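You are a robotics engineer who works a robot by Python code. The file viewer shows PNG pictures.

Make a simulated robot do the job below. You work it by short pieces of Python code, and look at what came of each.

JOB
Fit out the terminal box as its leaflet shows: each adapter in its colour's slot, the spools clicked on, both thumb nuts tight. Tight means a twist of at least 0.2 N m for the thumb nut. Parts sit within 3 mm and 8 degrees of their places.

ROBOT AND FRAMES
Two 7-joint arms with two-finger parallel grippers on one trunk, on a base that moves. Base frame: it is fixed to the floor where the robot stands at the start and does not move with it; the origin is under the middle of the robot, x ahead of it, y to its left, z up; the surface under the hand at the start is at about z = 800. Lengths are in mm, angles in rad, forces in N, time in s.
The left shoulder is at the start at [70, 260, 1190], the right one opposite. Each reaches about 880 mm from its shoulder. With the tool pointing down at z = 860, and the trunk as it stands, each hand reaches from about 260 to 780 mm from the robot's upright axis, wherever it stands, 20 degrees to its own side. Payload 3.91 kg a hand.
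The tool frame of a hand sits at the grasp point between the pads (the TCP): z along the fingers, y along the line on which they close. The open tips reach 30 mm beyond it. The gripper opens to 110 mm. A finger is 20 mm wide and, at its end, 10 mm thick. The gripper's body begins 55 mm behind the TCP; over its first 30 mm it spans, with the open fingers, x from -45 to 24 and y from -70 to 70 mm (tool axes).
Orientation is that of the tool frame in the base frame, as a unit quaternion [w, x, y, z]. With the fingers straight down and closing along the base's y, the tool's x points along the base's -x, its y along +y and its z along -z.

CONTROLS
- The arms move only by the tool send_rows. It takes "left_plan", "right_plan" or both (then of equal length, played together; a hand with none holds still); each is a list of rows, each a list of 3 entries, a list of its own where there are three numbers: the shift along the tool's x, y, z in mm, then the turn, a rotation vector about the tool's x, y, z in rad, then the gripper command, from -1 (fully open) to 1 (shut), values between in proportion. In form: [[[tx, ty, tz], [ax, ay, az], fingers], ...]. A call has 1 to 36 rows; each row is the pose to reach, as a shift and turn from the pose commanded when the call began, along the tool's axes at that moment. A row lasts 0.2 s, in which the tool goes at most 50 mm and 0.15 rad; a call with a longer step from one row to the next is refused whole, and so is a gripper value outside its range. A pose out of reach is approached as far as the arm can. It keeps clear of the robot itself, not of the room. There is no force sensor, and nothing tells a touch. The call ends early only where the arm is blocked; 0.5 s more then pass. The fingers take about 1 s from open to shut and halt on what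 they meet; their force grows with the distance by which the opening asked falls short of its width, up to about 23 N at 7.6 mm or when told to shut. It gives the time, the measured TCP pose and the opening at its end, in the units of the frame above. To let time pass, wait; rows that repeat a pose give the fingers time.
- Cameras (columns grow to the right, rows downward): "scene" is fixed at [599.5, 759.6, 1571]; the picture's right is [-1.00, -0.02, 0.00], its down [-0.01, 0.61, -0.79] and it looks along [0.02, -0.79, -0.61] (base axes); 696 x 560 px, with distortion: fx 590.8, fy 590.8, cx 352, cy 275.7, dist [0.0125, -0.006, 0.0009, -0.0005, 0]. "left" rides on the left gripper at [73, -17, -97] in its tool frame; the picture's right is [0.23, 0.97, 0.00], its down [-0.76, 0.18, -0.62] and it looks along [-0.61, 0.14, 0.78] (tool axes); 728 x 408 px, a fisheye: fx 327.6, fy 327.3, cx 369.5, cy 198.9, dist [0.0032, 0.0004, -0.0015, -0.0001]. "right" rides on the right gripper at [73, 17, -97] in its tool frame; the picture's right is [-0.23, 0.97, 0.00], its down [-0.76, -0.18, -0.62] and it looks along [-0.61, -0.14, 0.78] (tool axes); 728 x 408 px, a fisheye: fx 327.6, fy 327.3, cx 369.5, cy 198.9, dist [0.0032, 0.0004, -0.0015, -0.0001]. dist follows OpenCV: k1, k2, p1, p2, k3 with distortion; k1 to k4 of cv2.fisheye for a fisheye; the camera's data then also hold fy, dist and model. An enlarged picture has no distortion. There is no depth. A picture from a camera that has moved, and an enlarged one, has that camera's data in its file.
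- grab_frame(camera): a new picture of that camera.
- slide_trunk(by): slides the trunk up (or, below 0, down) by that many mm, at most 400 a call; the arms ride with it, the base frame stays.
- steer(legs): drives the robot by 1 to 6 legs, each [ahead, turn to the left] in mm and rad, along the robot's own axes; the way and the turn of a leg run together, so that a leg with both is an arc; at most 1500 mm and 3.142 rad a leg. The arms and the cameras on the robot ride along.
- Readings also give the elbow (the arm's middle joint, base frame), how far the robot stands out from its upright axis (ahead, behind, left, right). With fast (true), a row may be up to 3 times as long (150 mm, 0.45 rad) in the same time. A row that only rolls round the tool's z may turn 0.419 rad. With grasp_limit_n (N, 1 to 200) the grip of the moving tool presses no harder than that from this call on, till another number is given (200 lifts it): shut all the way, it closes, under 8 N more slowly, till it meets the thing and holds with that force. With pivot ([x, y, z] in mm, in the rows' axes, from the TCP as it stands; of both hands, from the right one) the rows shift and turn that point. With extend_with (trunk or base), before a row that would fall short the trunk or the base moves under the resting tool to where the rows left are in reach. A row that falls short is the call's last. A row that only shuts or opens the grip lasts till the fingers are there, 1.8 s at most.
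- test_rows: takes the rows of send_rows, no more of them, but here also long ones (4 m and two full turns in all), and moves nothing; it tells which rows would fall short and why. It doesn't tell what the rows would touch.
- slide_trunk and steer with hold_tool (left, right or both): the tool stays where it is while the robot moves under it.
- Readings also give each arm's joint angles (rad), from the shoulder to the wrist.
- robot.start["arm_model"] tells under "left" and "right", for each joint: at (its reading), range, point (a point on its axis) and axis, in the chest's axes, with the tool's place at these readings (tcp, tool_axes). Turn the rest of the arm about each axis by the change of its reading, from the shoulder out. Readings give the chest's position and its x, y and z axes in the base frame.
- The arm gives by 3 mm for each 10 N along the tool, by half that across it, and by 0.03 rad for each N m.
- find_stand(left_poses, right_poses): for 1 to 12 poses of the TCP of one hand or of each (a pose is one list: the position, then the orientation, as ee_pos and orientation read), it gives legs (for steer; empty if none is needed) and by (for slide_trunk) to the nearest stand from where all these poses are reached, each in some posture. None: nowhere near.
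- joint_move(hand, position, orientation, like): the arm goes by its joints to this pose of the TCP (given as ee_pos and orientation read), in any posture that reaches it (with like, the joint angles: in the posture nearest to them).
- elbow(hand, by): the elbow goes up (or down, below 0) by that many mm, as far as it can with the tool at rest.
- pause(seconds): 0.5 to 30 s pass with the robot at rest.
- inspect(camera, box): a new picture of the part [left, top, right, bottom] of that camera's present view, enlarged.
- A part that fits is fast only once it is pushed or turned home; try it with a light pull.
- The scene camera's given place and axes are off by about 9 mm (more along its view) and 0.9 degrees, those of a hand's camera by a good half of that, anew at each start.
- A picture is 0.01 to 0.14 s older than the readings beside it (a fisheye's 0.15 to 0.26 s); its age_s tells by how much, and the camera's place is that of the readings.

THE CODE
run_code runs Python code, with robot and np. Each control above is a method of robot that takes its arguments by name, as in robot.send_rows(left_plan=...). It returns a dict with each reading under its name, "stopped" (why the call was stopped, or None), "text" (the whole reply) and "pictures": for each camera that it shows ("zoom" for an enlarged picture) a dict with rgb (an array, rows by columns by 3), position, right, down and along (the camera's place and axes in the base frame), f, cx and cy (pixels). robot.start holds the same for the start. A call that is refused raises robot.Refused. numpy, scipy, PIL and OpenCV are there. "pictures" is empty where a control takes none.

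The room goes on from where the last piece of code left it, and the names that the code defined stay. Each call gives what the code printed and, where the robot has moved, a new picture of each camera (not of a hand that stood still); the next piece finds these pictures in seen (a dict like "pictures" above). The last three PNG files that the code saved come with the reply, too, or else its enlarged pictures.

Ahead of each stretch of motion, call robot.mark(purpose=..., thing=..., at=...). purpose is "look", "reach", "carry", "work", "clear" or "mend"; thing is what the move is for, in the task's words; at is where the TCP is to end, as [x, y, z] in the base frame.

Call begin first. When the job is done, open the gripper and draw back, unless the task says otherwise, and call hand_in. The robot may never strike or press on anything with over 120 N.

Request:
begin()

```text
The code runs in /workdir/runs/start0.
clock: 0.0
left_ee_pos: [430.1, 424.9, 1151.0]
left_orientation: [0.0, 0.001, 1.0, -0.001]
left_width: 110.2
left_joint angles: [-0.34, 2.403, 0.435, 1.969, -1.173, 0.681, 2.442]
left_elbow: [193.1, 503.3, 1450.9]
right_ee_pos: [420.2, -332.5, 1141.2]
right_orientation: [0.0, 0.0, 1.0, 0.0]
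right_width: 110.1
right_joint angles: [-0.367, 2.552, 0.508, 2.142, -0.929, 0.668, 2.819]
right_elbow: [212.4, -458.5, 1476.6]
trunk travel left (down, up): [-700.0, 240.0]
robot x, y, heading: [1.8, 1.4, -0.001]
stands out: [484.0, 284.0, 589.0, 537.0]
chest position: [-0.5, -0.1, 1190.0]
chest axes: [[1.0, 0.0, -0.0001], [0.0, 1.0, 0.0], [0.0001, 0.0, 1.0]]
at 0 s; pictures: scene, right, left
```

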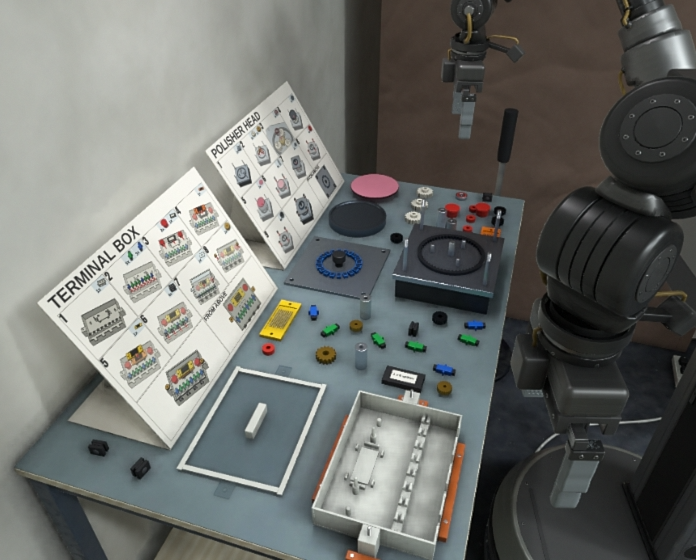

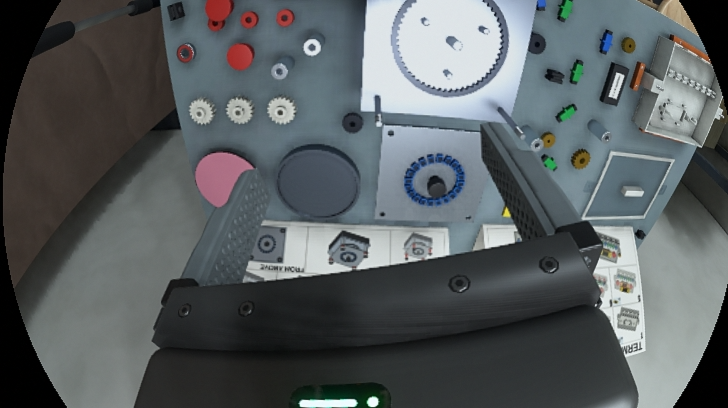

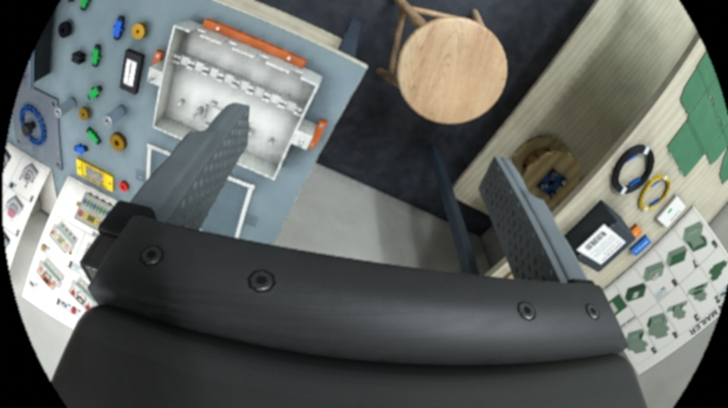

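```python
from PIL import Image
print(robot.start.keys())
def zoom(cam, box, name=None):
    r = robot.inspect(camera=cam, box=box)
    p = r['pictures']['zoom']
    if name: Image.fromarray(p['rgb']).save(name)
    return p
p=zoom('scene',[30,160,290,450],'a.png')
print(p['rgb'].shape, {k:v for k,v in p.items() if k!='rgb'})
p=zoom('scene',[40,220,170,350],'b.png')
p=zoom('scene',[150,170,280,300],'c.png')
```

```text
dict_keys(['stopped', 'text', 'clock', 'left_ee_pos', 'left_orientation', 'left_width', 'left_joint angles', 'left_elbow', 'right_ee_pos', 'right_orientation', 'right_width', 'right_joint angles', 'right_elbow', 'trunk travel left (down, up)', 'robot x, y, heading', 'stands out', 'chest position', 'chest axes', 'pictures', 'arm_model'])
(562, 696, 3) {'position': array([ 599.5,  759.6, 1571. ]), 'right': array([-0.9998, -0.0216,  0.    ]), 'down': array([-0.0132,  0.6101, -0.7922]), 'along': array([ 0.0171, -0.792 , -0.6103]), 'f': 1146.4, 'cx': 682.9, 'cy': 224.3, 'age_s': 0.025}
at 0 s; pictures: a.png, b.png, c.png
```

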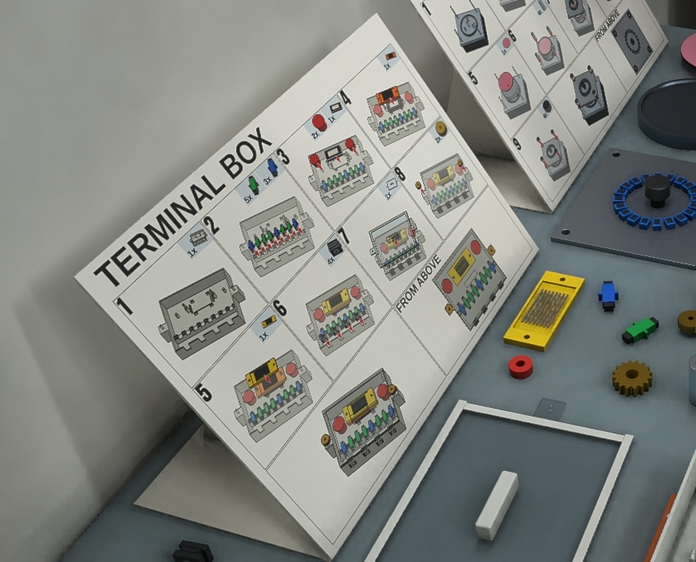

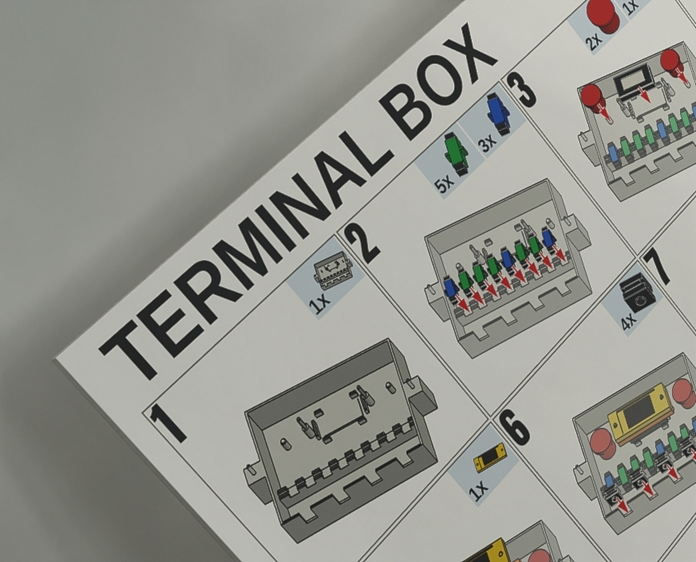

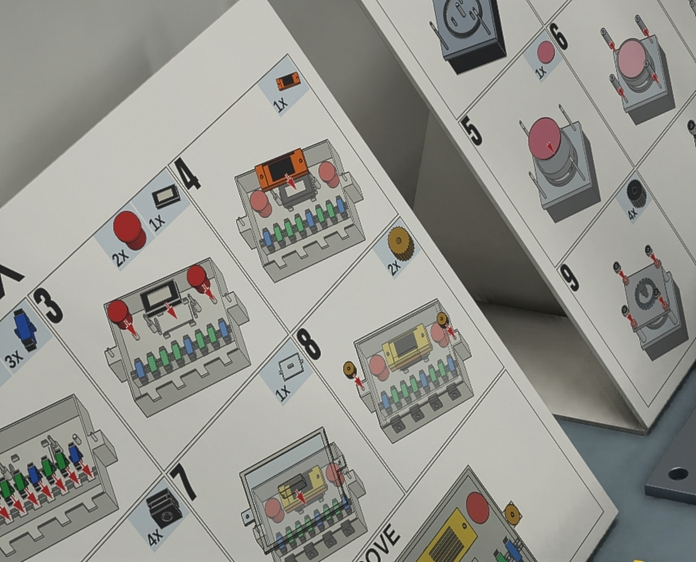

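```python
import cv2
S0=robot.start['pictures']['scene']
print({k:v for k,v in S0.items() if k!='rgb'})
def ray(p,u,v):
    x=(u-p['cx'])/p['f']; y=(v-p['cy'])/p.get('fy',p['f'])
    if 'dist' in p and p['dist'] is not None:
        K=np.array([[p['f'],0,p['cx']],[0,p.get('fy',p['f']),p['cy']],[0,0,1]])
        pts=np.array([[[u,v]]],float)
        if 'fish' in str(p.get('model')):
            x,y=cv2.fisheye.undistortPoints(pts,K,np.array(p['dist'],float))[0,0]
        else:
            x,y=cv2.undistortPoints(pts,K,np.array(p['dist'],float))[0,0]
    d=np.array(p['along'])+x*np.array(p['right'])+y*np.array(p['down'])
    return d/np.linalg.norm(d)
def onz(p,u,v,z):
    d=ray(p,u,v); o=np.array(p['position'])
    return o+d*(z-o[2])/d[2]
def proj(p,P):
    P=np.asarray(P,float); sh=P.shape[:-1]
    Q=P.reshape(-1,3)-np.array(p['position'])
    C=np.stack([Q@np.array(p['right']),Q@np.array(p['down']),Q@np.array(p['along'])],1)
    fx=p['f']; fy=p.get('fy',fx)
    if 'dist' in p and p['dist'] is not None:
        k=np.array(p['dist'],float)
        if 'fish' in str(p.get('model')):
            r=np.hypot(C[:,0],C[:,1]); th=np.arctan2(r,C[:,2])
            td=th*(1+k[0]*th**2+k[1]*th**4+k[2]*th**6+k[3]*th**8)
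            s=td/np.maximum(r,1e-9); x=C[:,0]*s; y=C[:,1]*s
        else:
            x0=C[:,0]/C[:,2]; y0=C[:,1]/C[:,2]; r2=x0*x0+y0*y0
            rad=1+k[0]*r2+k[1]*r2**2+k[4]*r2**3
            x=x0*rad+2*k[2]*x0*y0+k[3]*(r2+2*x0*x0); y=y0*rad+k[2]*(r2+2*y0*y0)+2*k[3]*x0*y0
    else:
        x=C[:,0]/C[:,2]; y=C[:,1]/C[:,2]
    return np.stack([fx*x+p['cx'],fy*y+p['cy']],1).reshape(sh+(2,))
# mosaic of scene at 6x
def mosaic(cam,box,tw=116,th=93,ov=8):
    tiles=[]
    for y in range(box[1],box[3],th-ov):
        for x in range(box[0],box[2],tw-ov):
            x0=min(x,696-tw); y0=min(y,560-th)
            tiles.append(zoom(cam,[x0,y0,x0+tw,y0+th]))
    return tiles
def render(tiles,P):
    out=np.zeros(P.shape[:2]+(3,),np.uint8); best=np.full(P.shape[:2],-1.0)
    for t in tiles:
        uv=proj(t,P).astype(np.float32); h,w=t['rgb'].shape[:2]
        m=np.minimum(np.minimum(uv[...,0],w-1-uv[...,0]),np.minimum(uv[...,1],h-1-uv[...,1]))
        sel=(m>best)&(m>=0)
        if not sel.any(): continue
        im=cv2.remap(t['rgb'],uv[...,0],uv[...,1],cv2.INTER_CUBIC)
        out[sel]=im[sel]; best[sel]=m[sel]
    return out
LT=mosaic('scene',[30,160,290,450])
print(len(LT), LT[0]['rgb'].shape, LT[0]['f'])
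# leaflet corners
cs=[(37,299),(194,167),(277,289),(170,449)]
for c in cs[2:]: print(onz(S0,*c,800))
def quad(p,cs,W,H):
    ds=[ray(p,*c) for c in cs]
    pts=np.float32([[d@p['right']/(d@p['along']),d@p['down']/(d@p['along'])] for d in ds])
    Hm=cv2.getPerspectiveTransform(np.float32([[0,0],[W,0],[W,H],[0,H]]),pts)
    g=np.stack(np.meshgrid(np.arange(W),np.arange(H)),-1).astype(np.float32)
    xy=cv2.perspectiveTransform(g.reshape(-1,1,2),Hm).reshape(H,W,2)
    return p['position']+1000*(p['along']+xy[...,:1]*p['right']+xy[...,1:]*p['down'])
im=render(LT,quad(S0,cs,2000,1440))
Image.fromarray(im[:760,:1050]).save('a.png')
Image.fromarray(im[:760,950:]).save('b.png')
Image.fromarray(im[550:]).save('c.png')
LEAF=im
```

```text
{'position': array([ 599.5,  759.6, 1571. ]), 'right': array([-0.9998, -0.0216,  0.    ]), 'down': array([-0.0132,  0.6101, -0.7922]), 'along': array([ 0.0171, -0.792 , -0.6103]), 'f': 590.8, 'cx': 352.0, 'cy': 275.7, 'fy': 590.8, 'dist': array([ 0.0125, -0.006 ,  0.0009, -0.0005,  0.    ]), 'model': 'radial', 'age_s': 0.025}
12 (562, 696, 3) 3569.3
[ 775.85056012 -192.3596425   800.        ]
[892.79690212 203.68744681 800.        ]
at 0 s; pictures: a.png, b.png, c.png
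```

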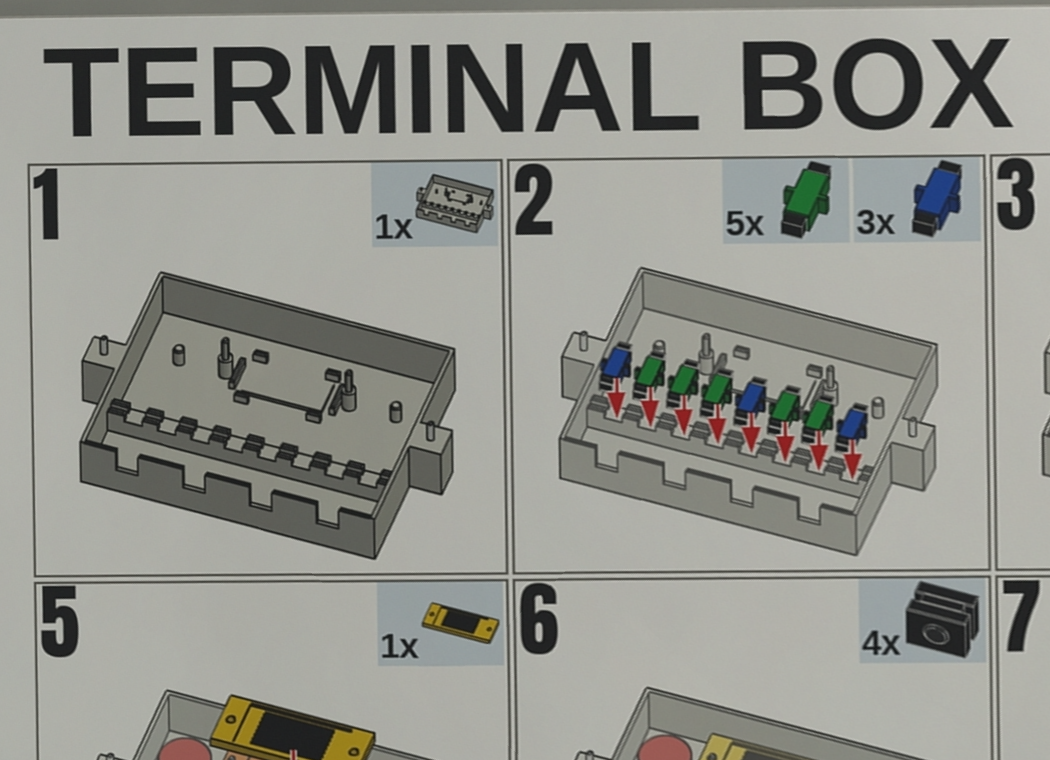

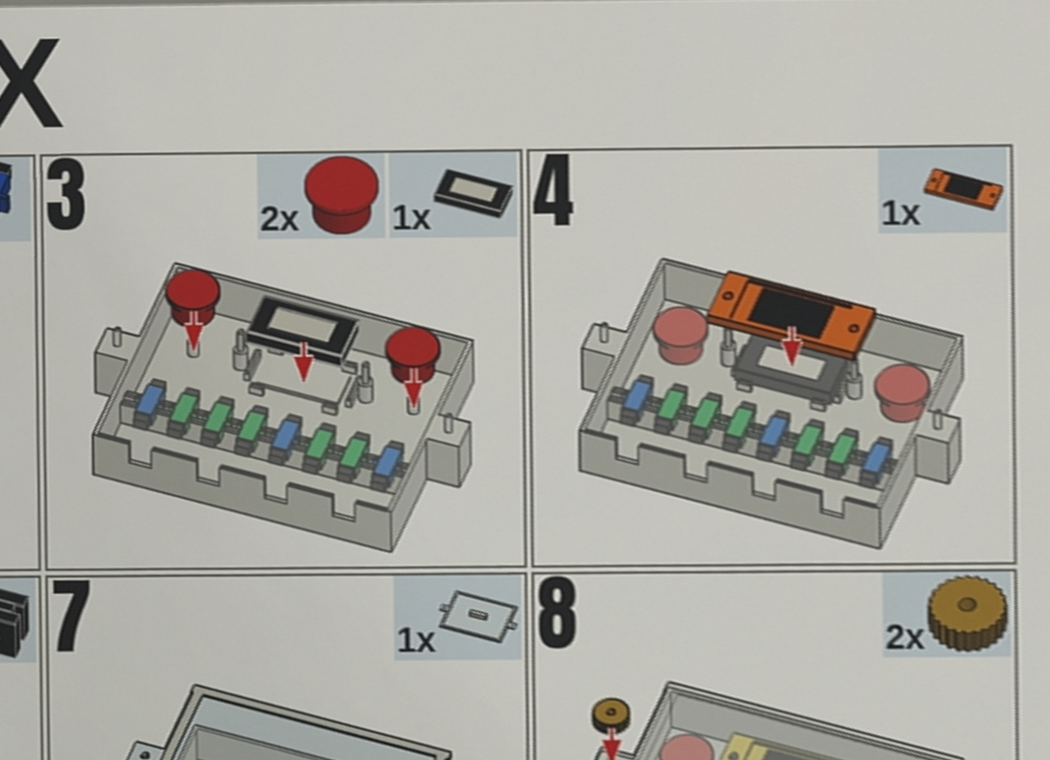

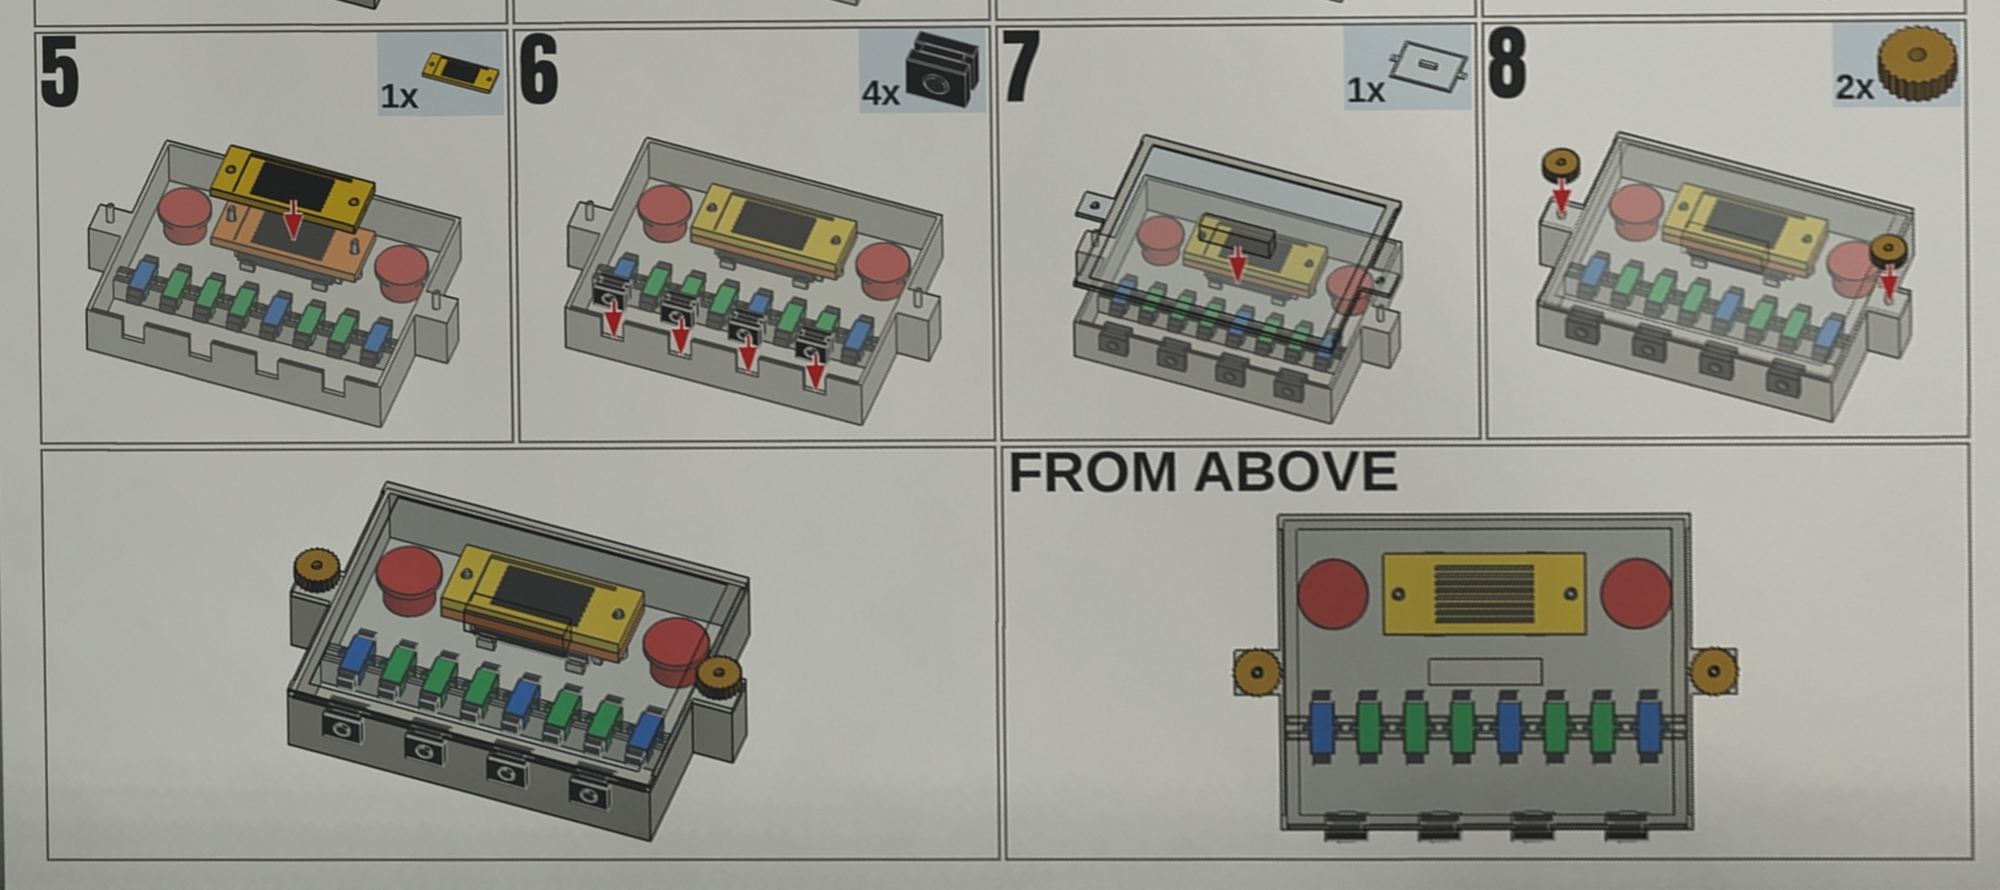

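```python
TT=mosaic('scene',[0,160,540,560])
def top(tiles,x0,x1,y0,y1,z,s):
    # picture: up = +x, left = +y
    xs=np.arange(x1,x0,-1/s); ys=np.arange(y1,y0,-1/s)
    Y,X=np.meshgrid(ys,xs)
    P=np.stack([X,Y,np.full_like(X,z)],-1)
    return render(tiles,P)
def grid(im,x0,x1,y0,y1,s,step=50,col=(255,255,0)):
    im=im.copy()
    for x in range(int(np.ceil(x0/step)*step),int(x1)+1,step):
        v=int(round((x1-x)*s)); cv2.line(im,(0,v),(12,v),col,1); cv2.putText(im,str(x),(14,v+4),0,0.4,col,1)
        for y in range(int(np.ceil(y0/step)*step),int(y1)+1,step):
            u=int(round((y1-y)*s)); cv2.drawMarker(im,(u,v),col,cv2.MARKER_CROSS,5,1)
    for y in range(int(np.ceil(y0/step)*step),int(y1)+1,step):
        u=int(round((y1-y)*s)); cv2.line(im,(u,0),(u,12),col,1); cv2.putText(im,str(y),(u-12,24),0,0.4,col,1)
    return im
def topg(tiles,x0,x1,y0,y1,z,s,name,step=50):
    im=grid(top(tiles,x0,x1,y0,y1,z,s),x0,x1,y0,y1,s,step); Image.fromarray(im).save(name)
topg(TT,300,1150,-850,450,800,1.4,'a.png')
zoom('scene',[250,280,500,420],'b.png')
zoom('scene',[300,375,490,560],'c.png');
```

```text
at 0 s; pictures: a.png, b.png, c.png
```

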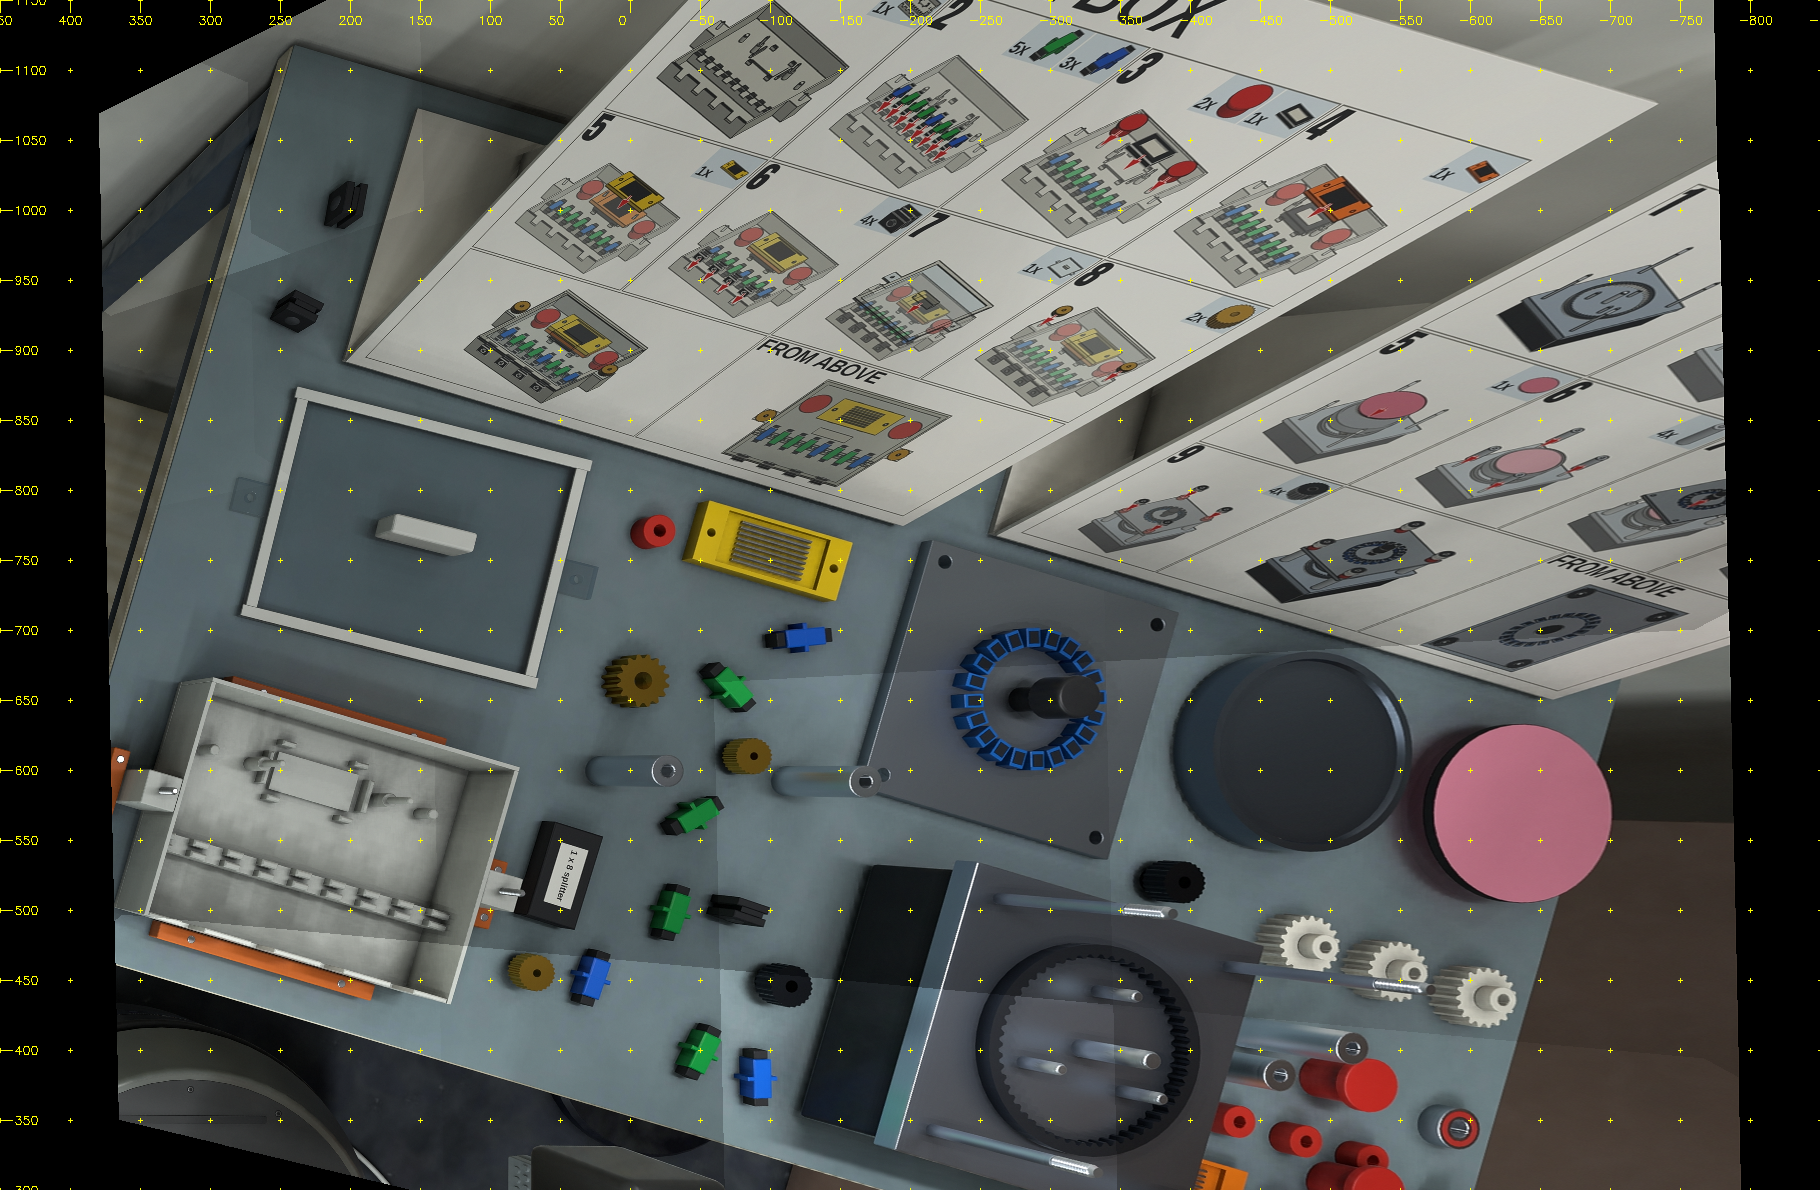

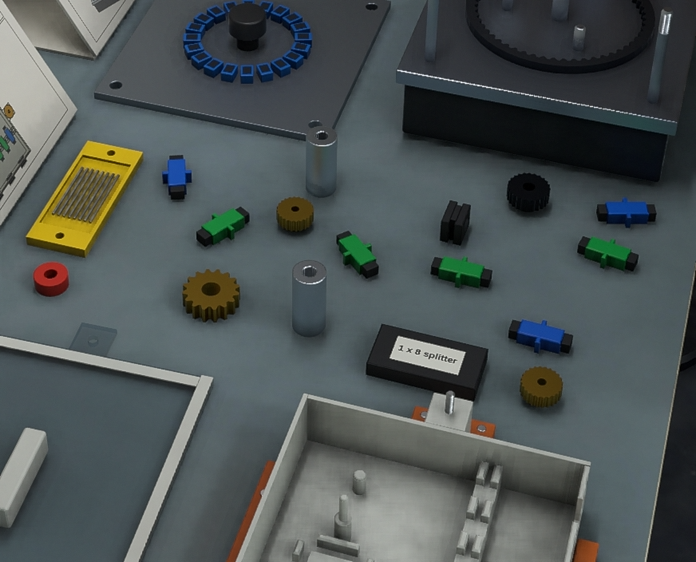

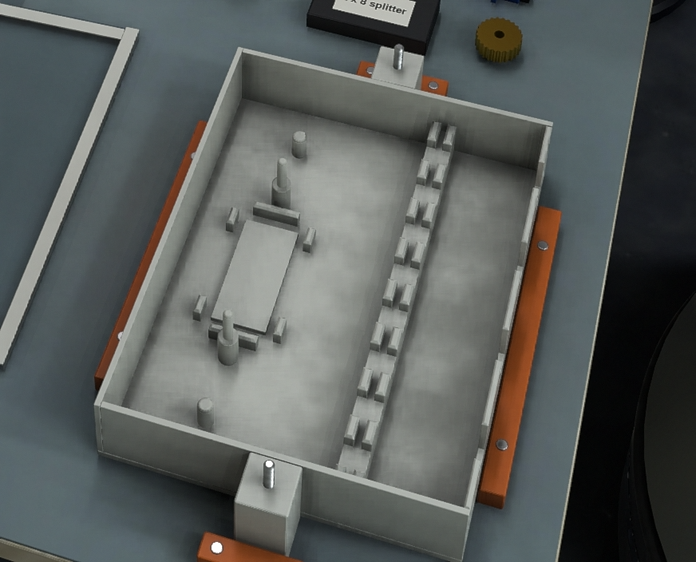

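```python
topg(TT,150,600,-720,-150,800,2.2,'a.png')
R0=robot.start['pictures']['right']; L0=robot.start['pictures']['left']
print({k:v for k,v in R0.items() if k!='rgb'})
p=zoom('right',[150,0,390,135],'b.png');print(p['rgb'].shape,{k:v for k,v in p.items() if k!='rgb'})
p=zoom('right',[490,0,728,200],'c.png');print(p['rgb'].shape,{k:v for k,v in p.items() if k!='rgb'})
```

```text
{'position': array([ 346.8, -315.8, 1237.5]), 'right': array([ 0.2269,  0.974 , -0.    ]), 'down': array([ 0.761 , -0.1772,  0.624 ]), 'along': array([ 0.6078, -0.1415, -0.7814]), 'f': 327.6, 'cx': 369.5, 'cy': 198.9, 'fy': 327.3, 'dist': array([ 0.0032,  0.0004, -0.0015, -0.0001]), 'model': 'fisheye', 'age_s': 0.234}
(728, 728, 3) {'position': array([ 346.8, -315.8, 1237.5]), 'right': array([ 0.2269,  0.974 , -0.    ]), 'down': array([ 0.761 , -0.1772,  0.624 ]), 'along': array([ 0.6078, -0.1415, -0.7814]), 'f': 720.7, 'cx': 676.4, 'cy': 741.9, 'age_s': 0.234}
(728, 728, 3) {'position': array([ 346.8, -315.8, 1237.5]), 'right': array([ 0.2269,  0.974 , -0.    ]), 'down': array([ 0.761 , -0.1772,  0.624 ]), 'along': array([ 0.6078, -0.1415, -0.7814]), 'f': 338.5, 'cx': 1.9, 'cy': 725.9, 'age_s': 0.234}
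at 0 s; pictures: a.png, b.png, c.png
```

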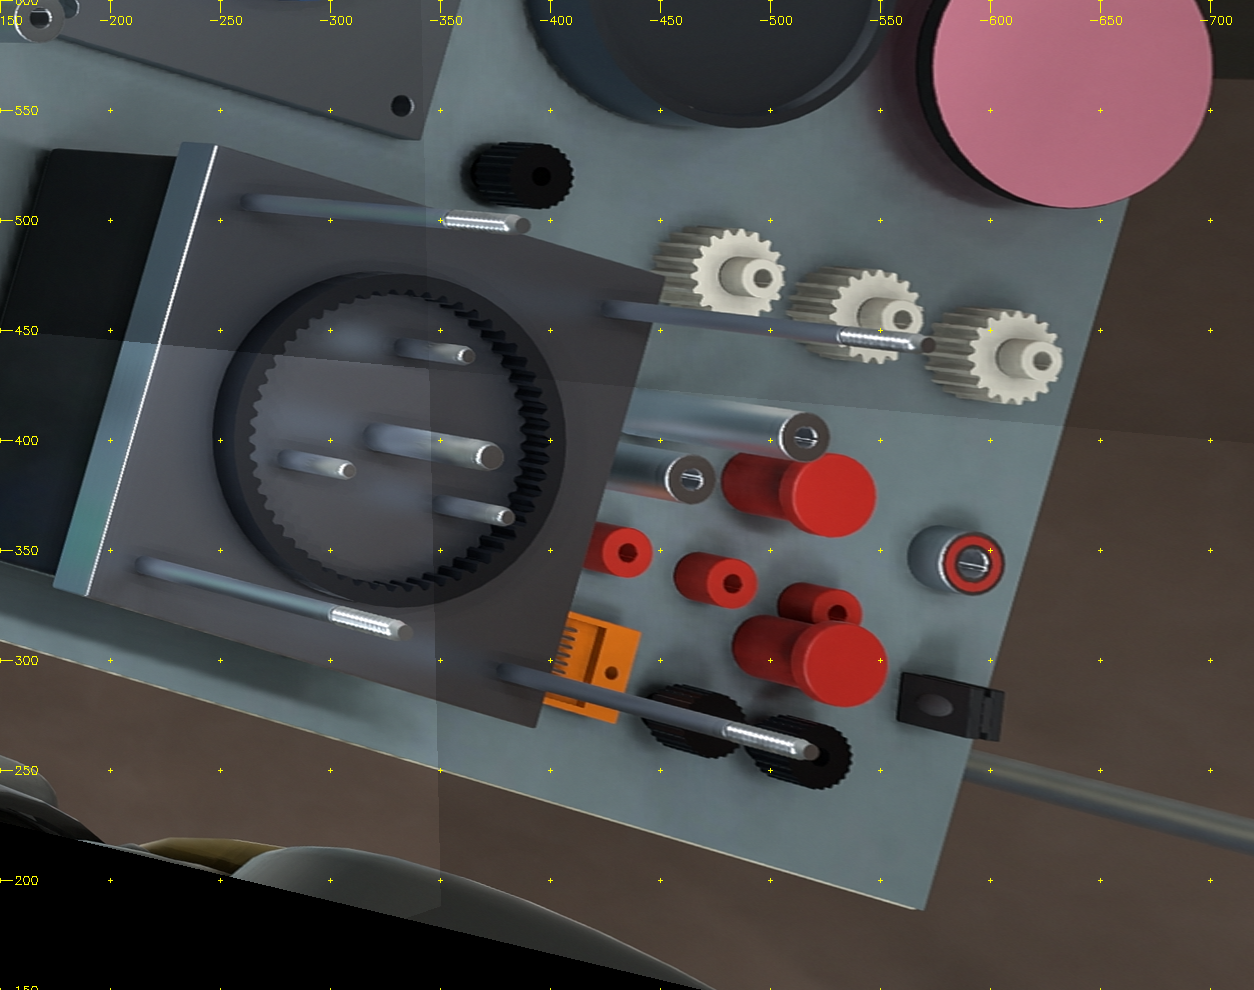

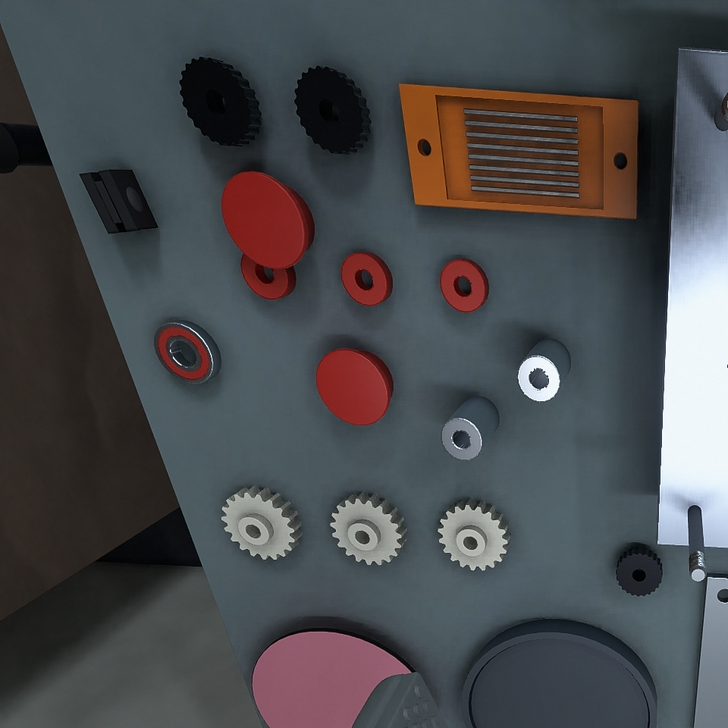

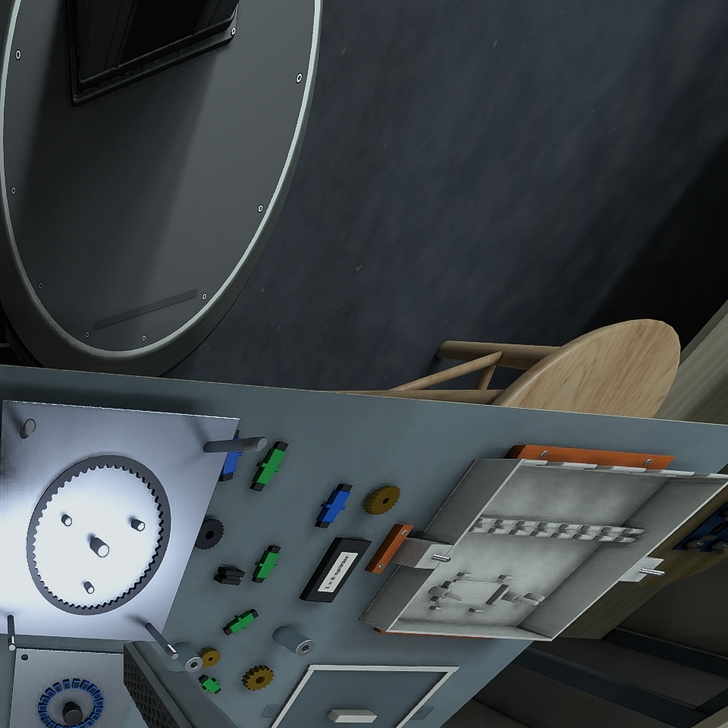

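```python
p=zoom('left',[140,0,380,240],'a.png');print(p['rgb'].shape,{k:v for k,v in p.items() if k!='rgb'})
p=zoom('left',[20,0,200,200],'b.png');print(p['rgb'].shape,{k:v for k,v in p.items() if k!='rgb'})
p=zoom('scene',[0,340,240,560],'c.png')
```

```text
(728, 728, 3) {'position': array([ 355. ,  408.7, 1249.3]), 'right': array([-2.262e-01,  9.741e-01, -6.000e-04]), 'down': array([0.7609, 0.1771, 0.6242]), 'along': array([ 0.6081,  0.1408, -0.7812]), 'f': 699.9, 'cx': 702.2, 'cy': 615.3, 'age_s': 0.213}
(728, 728, 3) {'position': array([ 355. ,  408.7, 1249.3]), 'right': array([-2.262e-01,  9.741e-01, -6.000e-04]), 'down': array([0.7609, 0.1771, 0.6242]), 'along': array([ 0.6081,  0.1408, -0.7812]), 'f': 338.5, 'cx': 725.9, 'cy': 725.9, 'age_s': 0.213}
at 0 s; pictures: a.png, b.png, c.png
```

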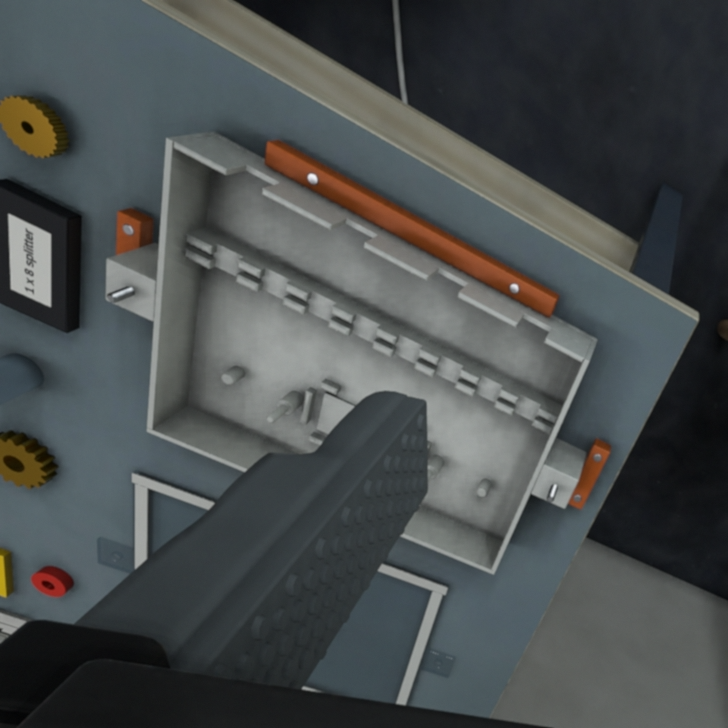

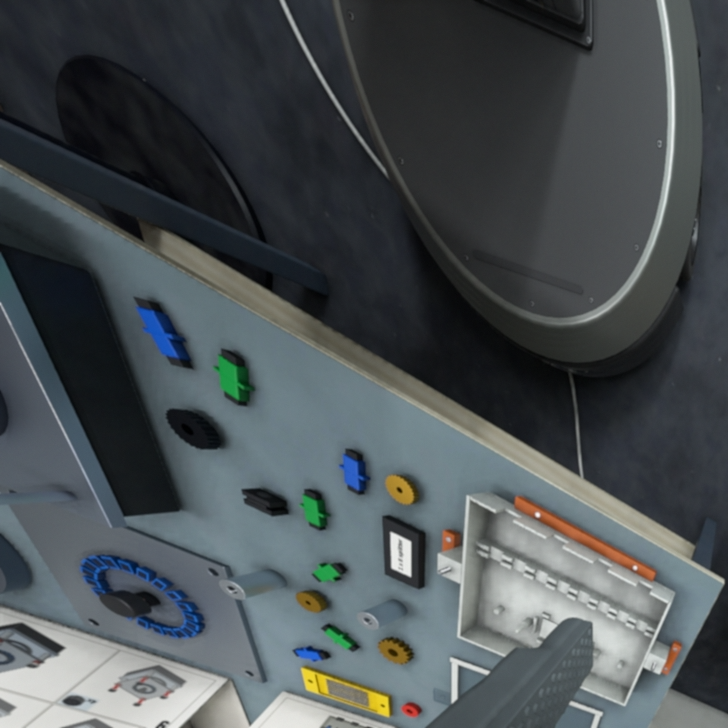

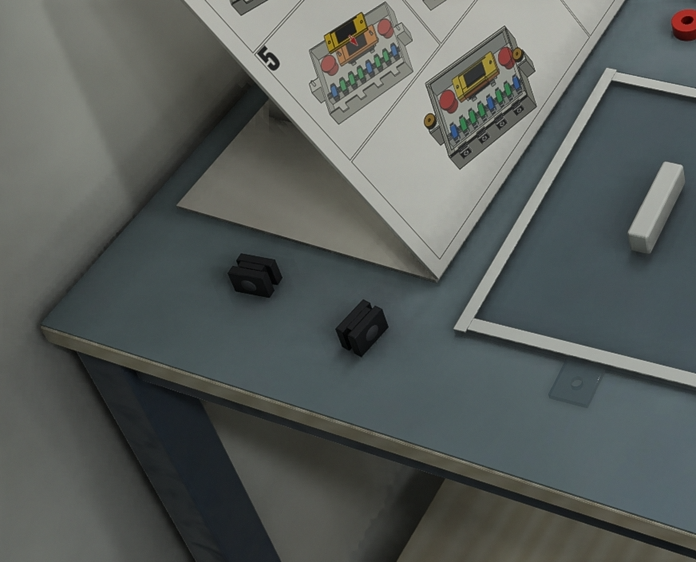

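```python
p=zoom('right',[180,110,540,300],'a.png')
p=zoom('scene',[210,165,380,310],'b.png')
p=zoom('left',[480,0,728,380],'c.png')
```

```text
at 0 s; pictures: a.png, b.png, c.png
```

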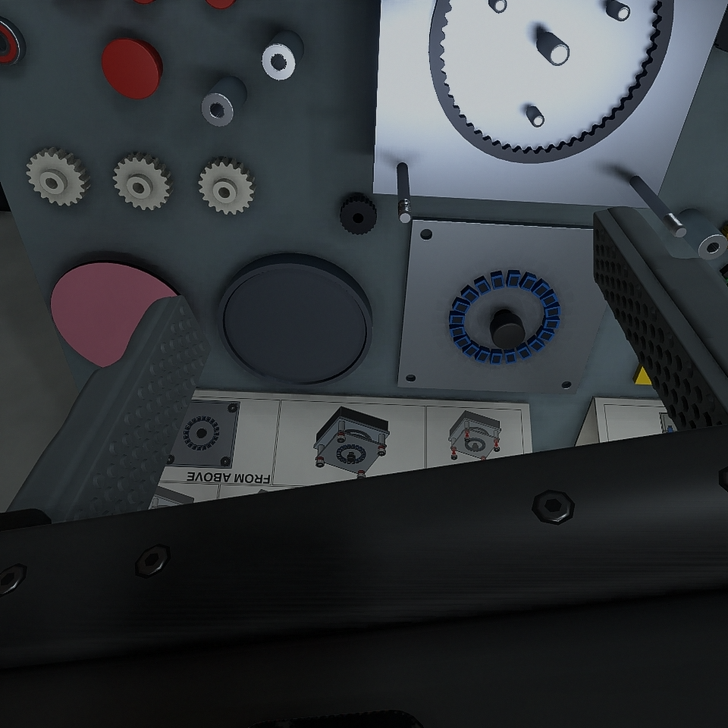

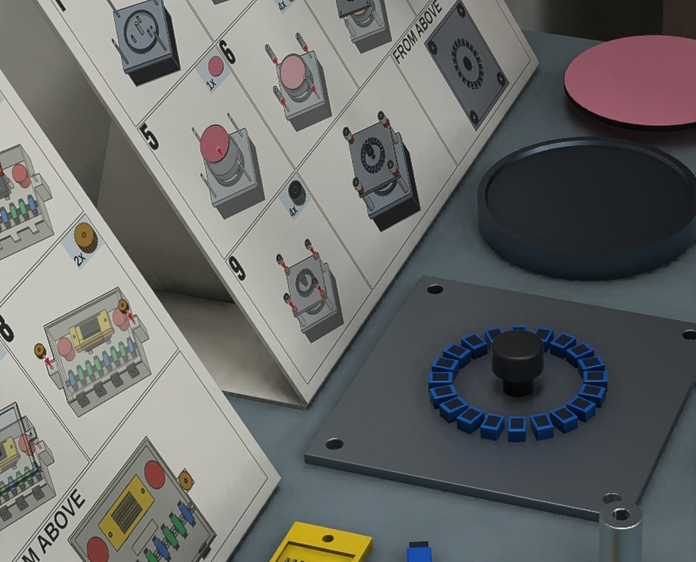

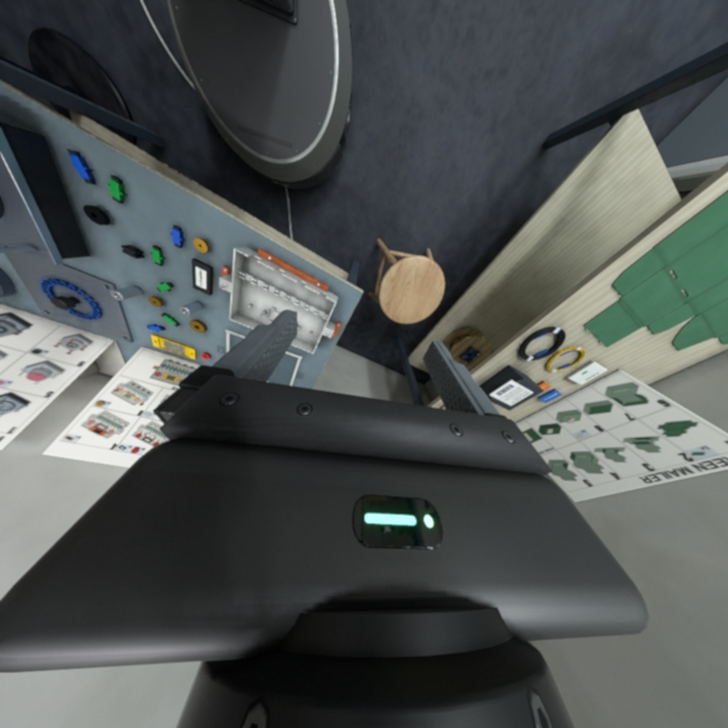

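```python
for P in [(850,-250,800),(900,-260,800),(800,-230,800)]:
    print(proj(L0,P),proj(R0,P),proj(S0,P))
p=zoom('left',[20,170,110,260],'a.png');print(p['f'])
p=zoom('right',[430,190,520,260],'b.png');print(p['f'])
p=zoom('right',[560,120,700,300],'c.png');print(p['f'])
```

```text
[ 63.54431462 190.59678192] [458.08201857 247.68944929] [245.93646371 271.78498242]
[ 67.14503704 205.06750772] [454.30900358 263.95344349] [223.70117332 268.70378785]
[ 62.53408371 175.56956408] [467.15044407 228.56679629] [267.83827737 277.77122449]
870.0
2317.8
712.2
at 0 s; pictures: a.png, b.png, c.png
```

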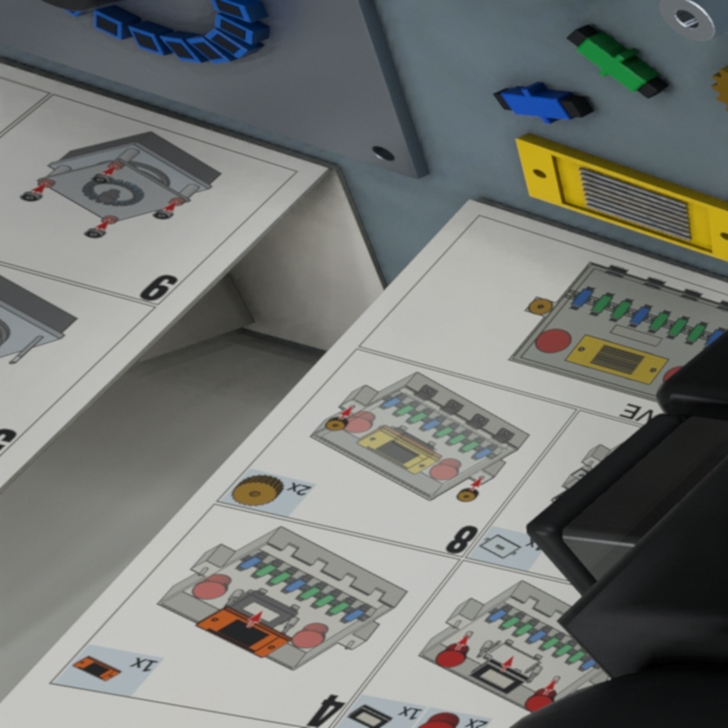

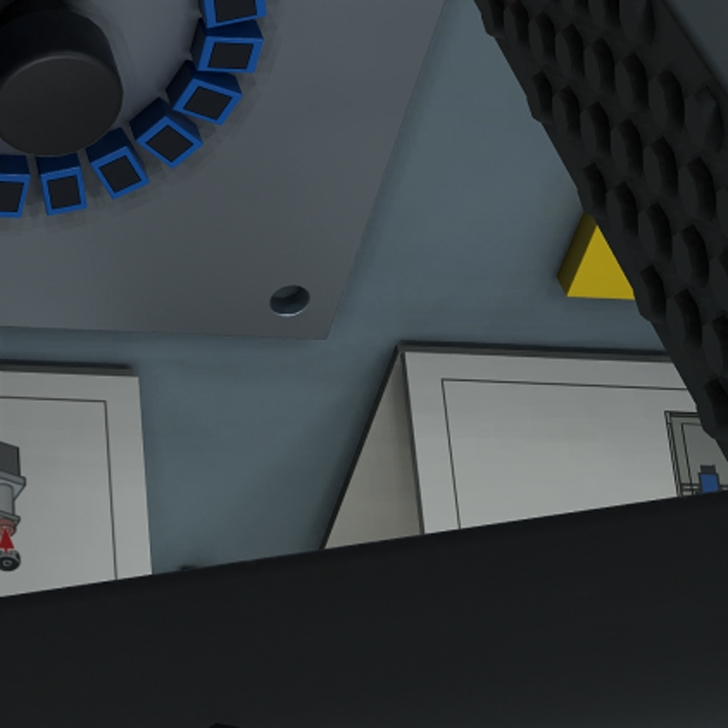

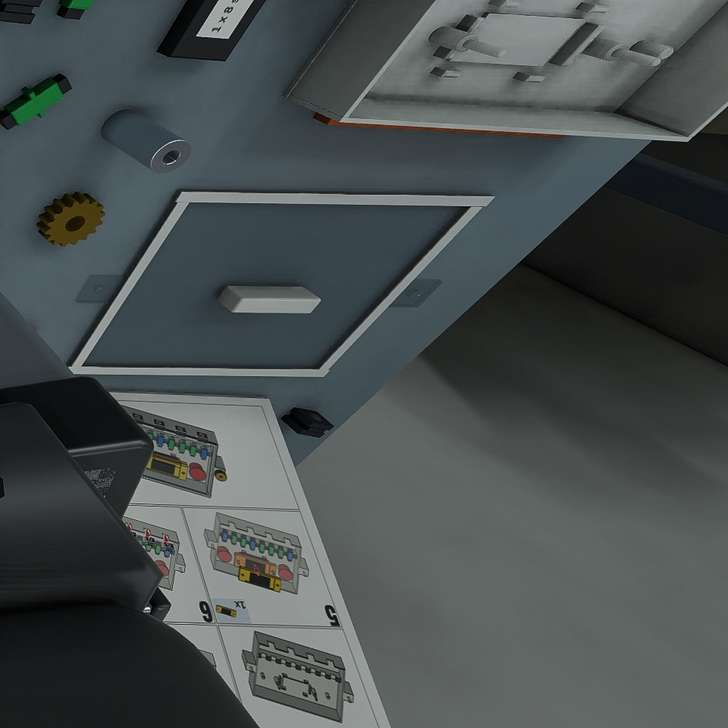

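```python
import pprint
pprint.pprint(robot.start['arm_model'],width=160)
for k,v in robot.start.items():
    if k not in('pictures','arm_model','text'): print(k,repr(v))
print([m for m in dir(robot) if not m.startswith('_')])
r=robot.grab_frame(camera='left'); print(r['text']); print({k:v for k,v in r['pictures']['left'].items() if k!='rgb'}); print(r.keys())
```

```text
{'left': {'at': [-0.33964, 2.40262, 0.43494, 1.96821, -1.17216, 0.6805, 2.44189],
          'axis': [[0.0, -1.0, 0.0],
                   [0.9429, 0.0, -0.3331],
                   [-0.2462, -0.6735, -0.697],
                   [0.1938, 0.6704, -0.7163],
                   [-0.5946, -0.5005, -0.6293],
                   [-0.6439, 0.7651, -0.0001],
                   [-0.0001, 0.0, 1.0]],
          'point': [[69.8, 187.7, 0.1],
                    [69.8, 260.1, 0.1],
                    [97.8, 336.6, 79.2],
                    [192.5, 505.3, 262.8],
                    [392.0, 393.7, 212.3],
                    [429.3, 425.1, 152.0],
                    [429.3, 425.1, 97.0]],
          'range': [[-1.15192, 2.96706],
                    [-0.40143, 2.56563],
                    [-2.56563, 2.56563],
                    [0.03491, 2.51327],
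                    [-1.46608, 1.46608],
                    [-2.00713, 2.00713],
                    [-3.00197, 3.00197]],
          'slides': [False, False, False, False, False, False, False],
          'tcp': [429.3, 425.1, -38.0],
          'tool_axes': [[-1.0, 0.0001, -0.0001], [0.0001, 1.0, 0.0], [0.0001, 0.0, -1.0]]},
 'right': {'at': [-0.36617, 2.55132, 0.50807, 2.14204, -0.92904, 0.66881, 2.81783],
           'axis': [[0.0, -1.0, 0.0],
                    [-0.9338, 0.0, 0.3579],
                    [0.2973, -0.5567, 0.7757],
                    [-0.2802, 0.7258, 0.6283],
                    [0.7436, -0.2497, 0.6202],
                    [0.3185, 0.9479, -0.0001],
                    [0.0001, -0.0002, -1.0]],
           'point': [[69.8, -187.8, 0.1],
                     [69.8, -260.2, 0.1],
                     [103.6, -323.4, 88.1],
                     [210.7, -458.3, 291.7],
                     [374.6, -317.3, 202.0],
                     [420.2, -332.6, 141.1],
                     [420.2, -332.6, 86.1]],
           'range': [[-1.15192, 2.96706],
                     [-0.40143, 2.56563],
                     [-2.56563, 2.56563],
                     [0.03491, 2.51327],
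                     [-1.46608, 1.46608],
                     [-2.00713, 2.00713],
                     [-3.00197, 3.00197]],
           'slides': [False, False, False, False, False, False, False],
           'tcp': [420.2, -332.7, -48.9],
           'tool_axes': [[-1.0, 0.0004, -0.0001], [0.0004, 1.0, -0.0002], [0.0001, -0.0002, -1.0]]}}
stopped None
clock 0.0
left_ee_pos [430.1, 424.9, 1151.0]
left_orientation [0.0, 0.001, 1.0, -0.001]
left_width 110.2
left_joint angles [-0.34, 2.403, 0.435, 1.969, -1.173, 0.681, 2.442]
left_elbow [193.1, 503.3, 1450.9]
right_ee_pos [420.2, -332.5, 1141.2]
right_orientation [0.0, 0.0, 1.0, 0.0]
right_width 110.1
right_joint angles [-0.367, 2.552, 0.508, 2.142, -0.929, 0.668, 2.819]
right_elbow [212.4, -458.5, 1476.6]
trunk travel left (down, up) [-700.0, 240.0]
robot x, y, heading [1.8, 1.4, -0.001]
stands out [484.0, 284.0, 589.0, 537.0]
chest position [-0.5, -0.1, 1190.0]
chest axes [[1.0, 0.0, -0.0001], [0.0, 1.0, 0.0], [0.0001, 0.0, 1.0]]
['Refused', 'start']
taken
{'position': array([ 355. ,  408.7, 1249.3]), 'right': array([-2.262e-01,  9.741e-01, -6.000e-04]), 'down': array([0.7609, 0.1771, 0.6242]), 'along': array([ 0.6081,  0.1408, -0.7812]), 'f': 327.6, 'cx': 369.5, 'cy': 198.9, 'fy': 327.3, 'dist': array([ 0.0032,  0.0004, -0.0015, -0.0001]), 'model': 'fisheye', 'age_s': 0.213}
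dict_keys(['stopped', 'text', 'taken', 'pictures'])
at 0 s; pictures: none, as the robot has not moved
```

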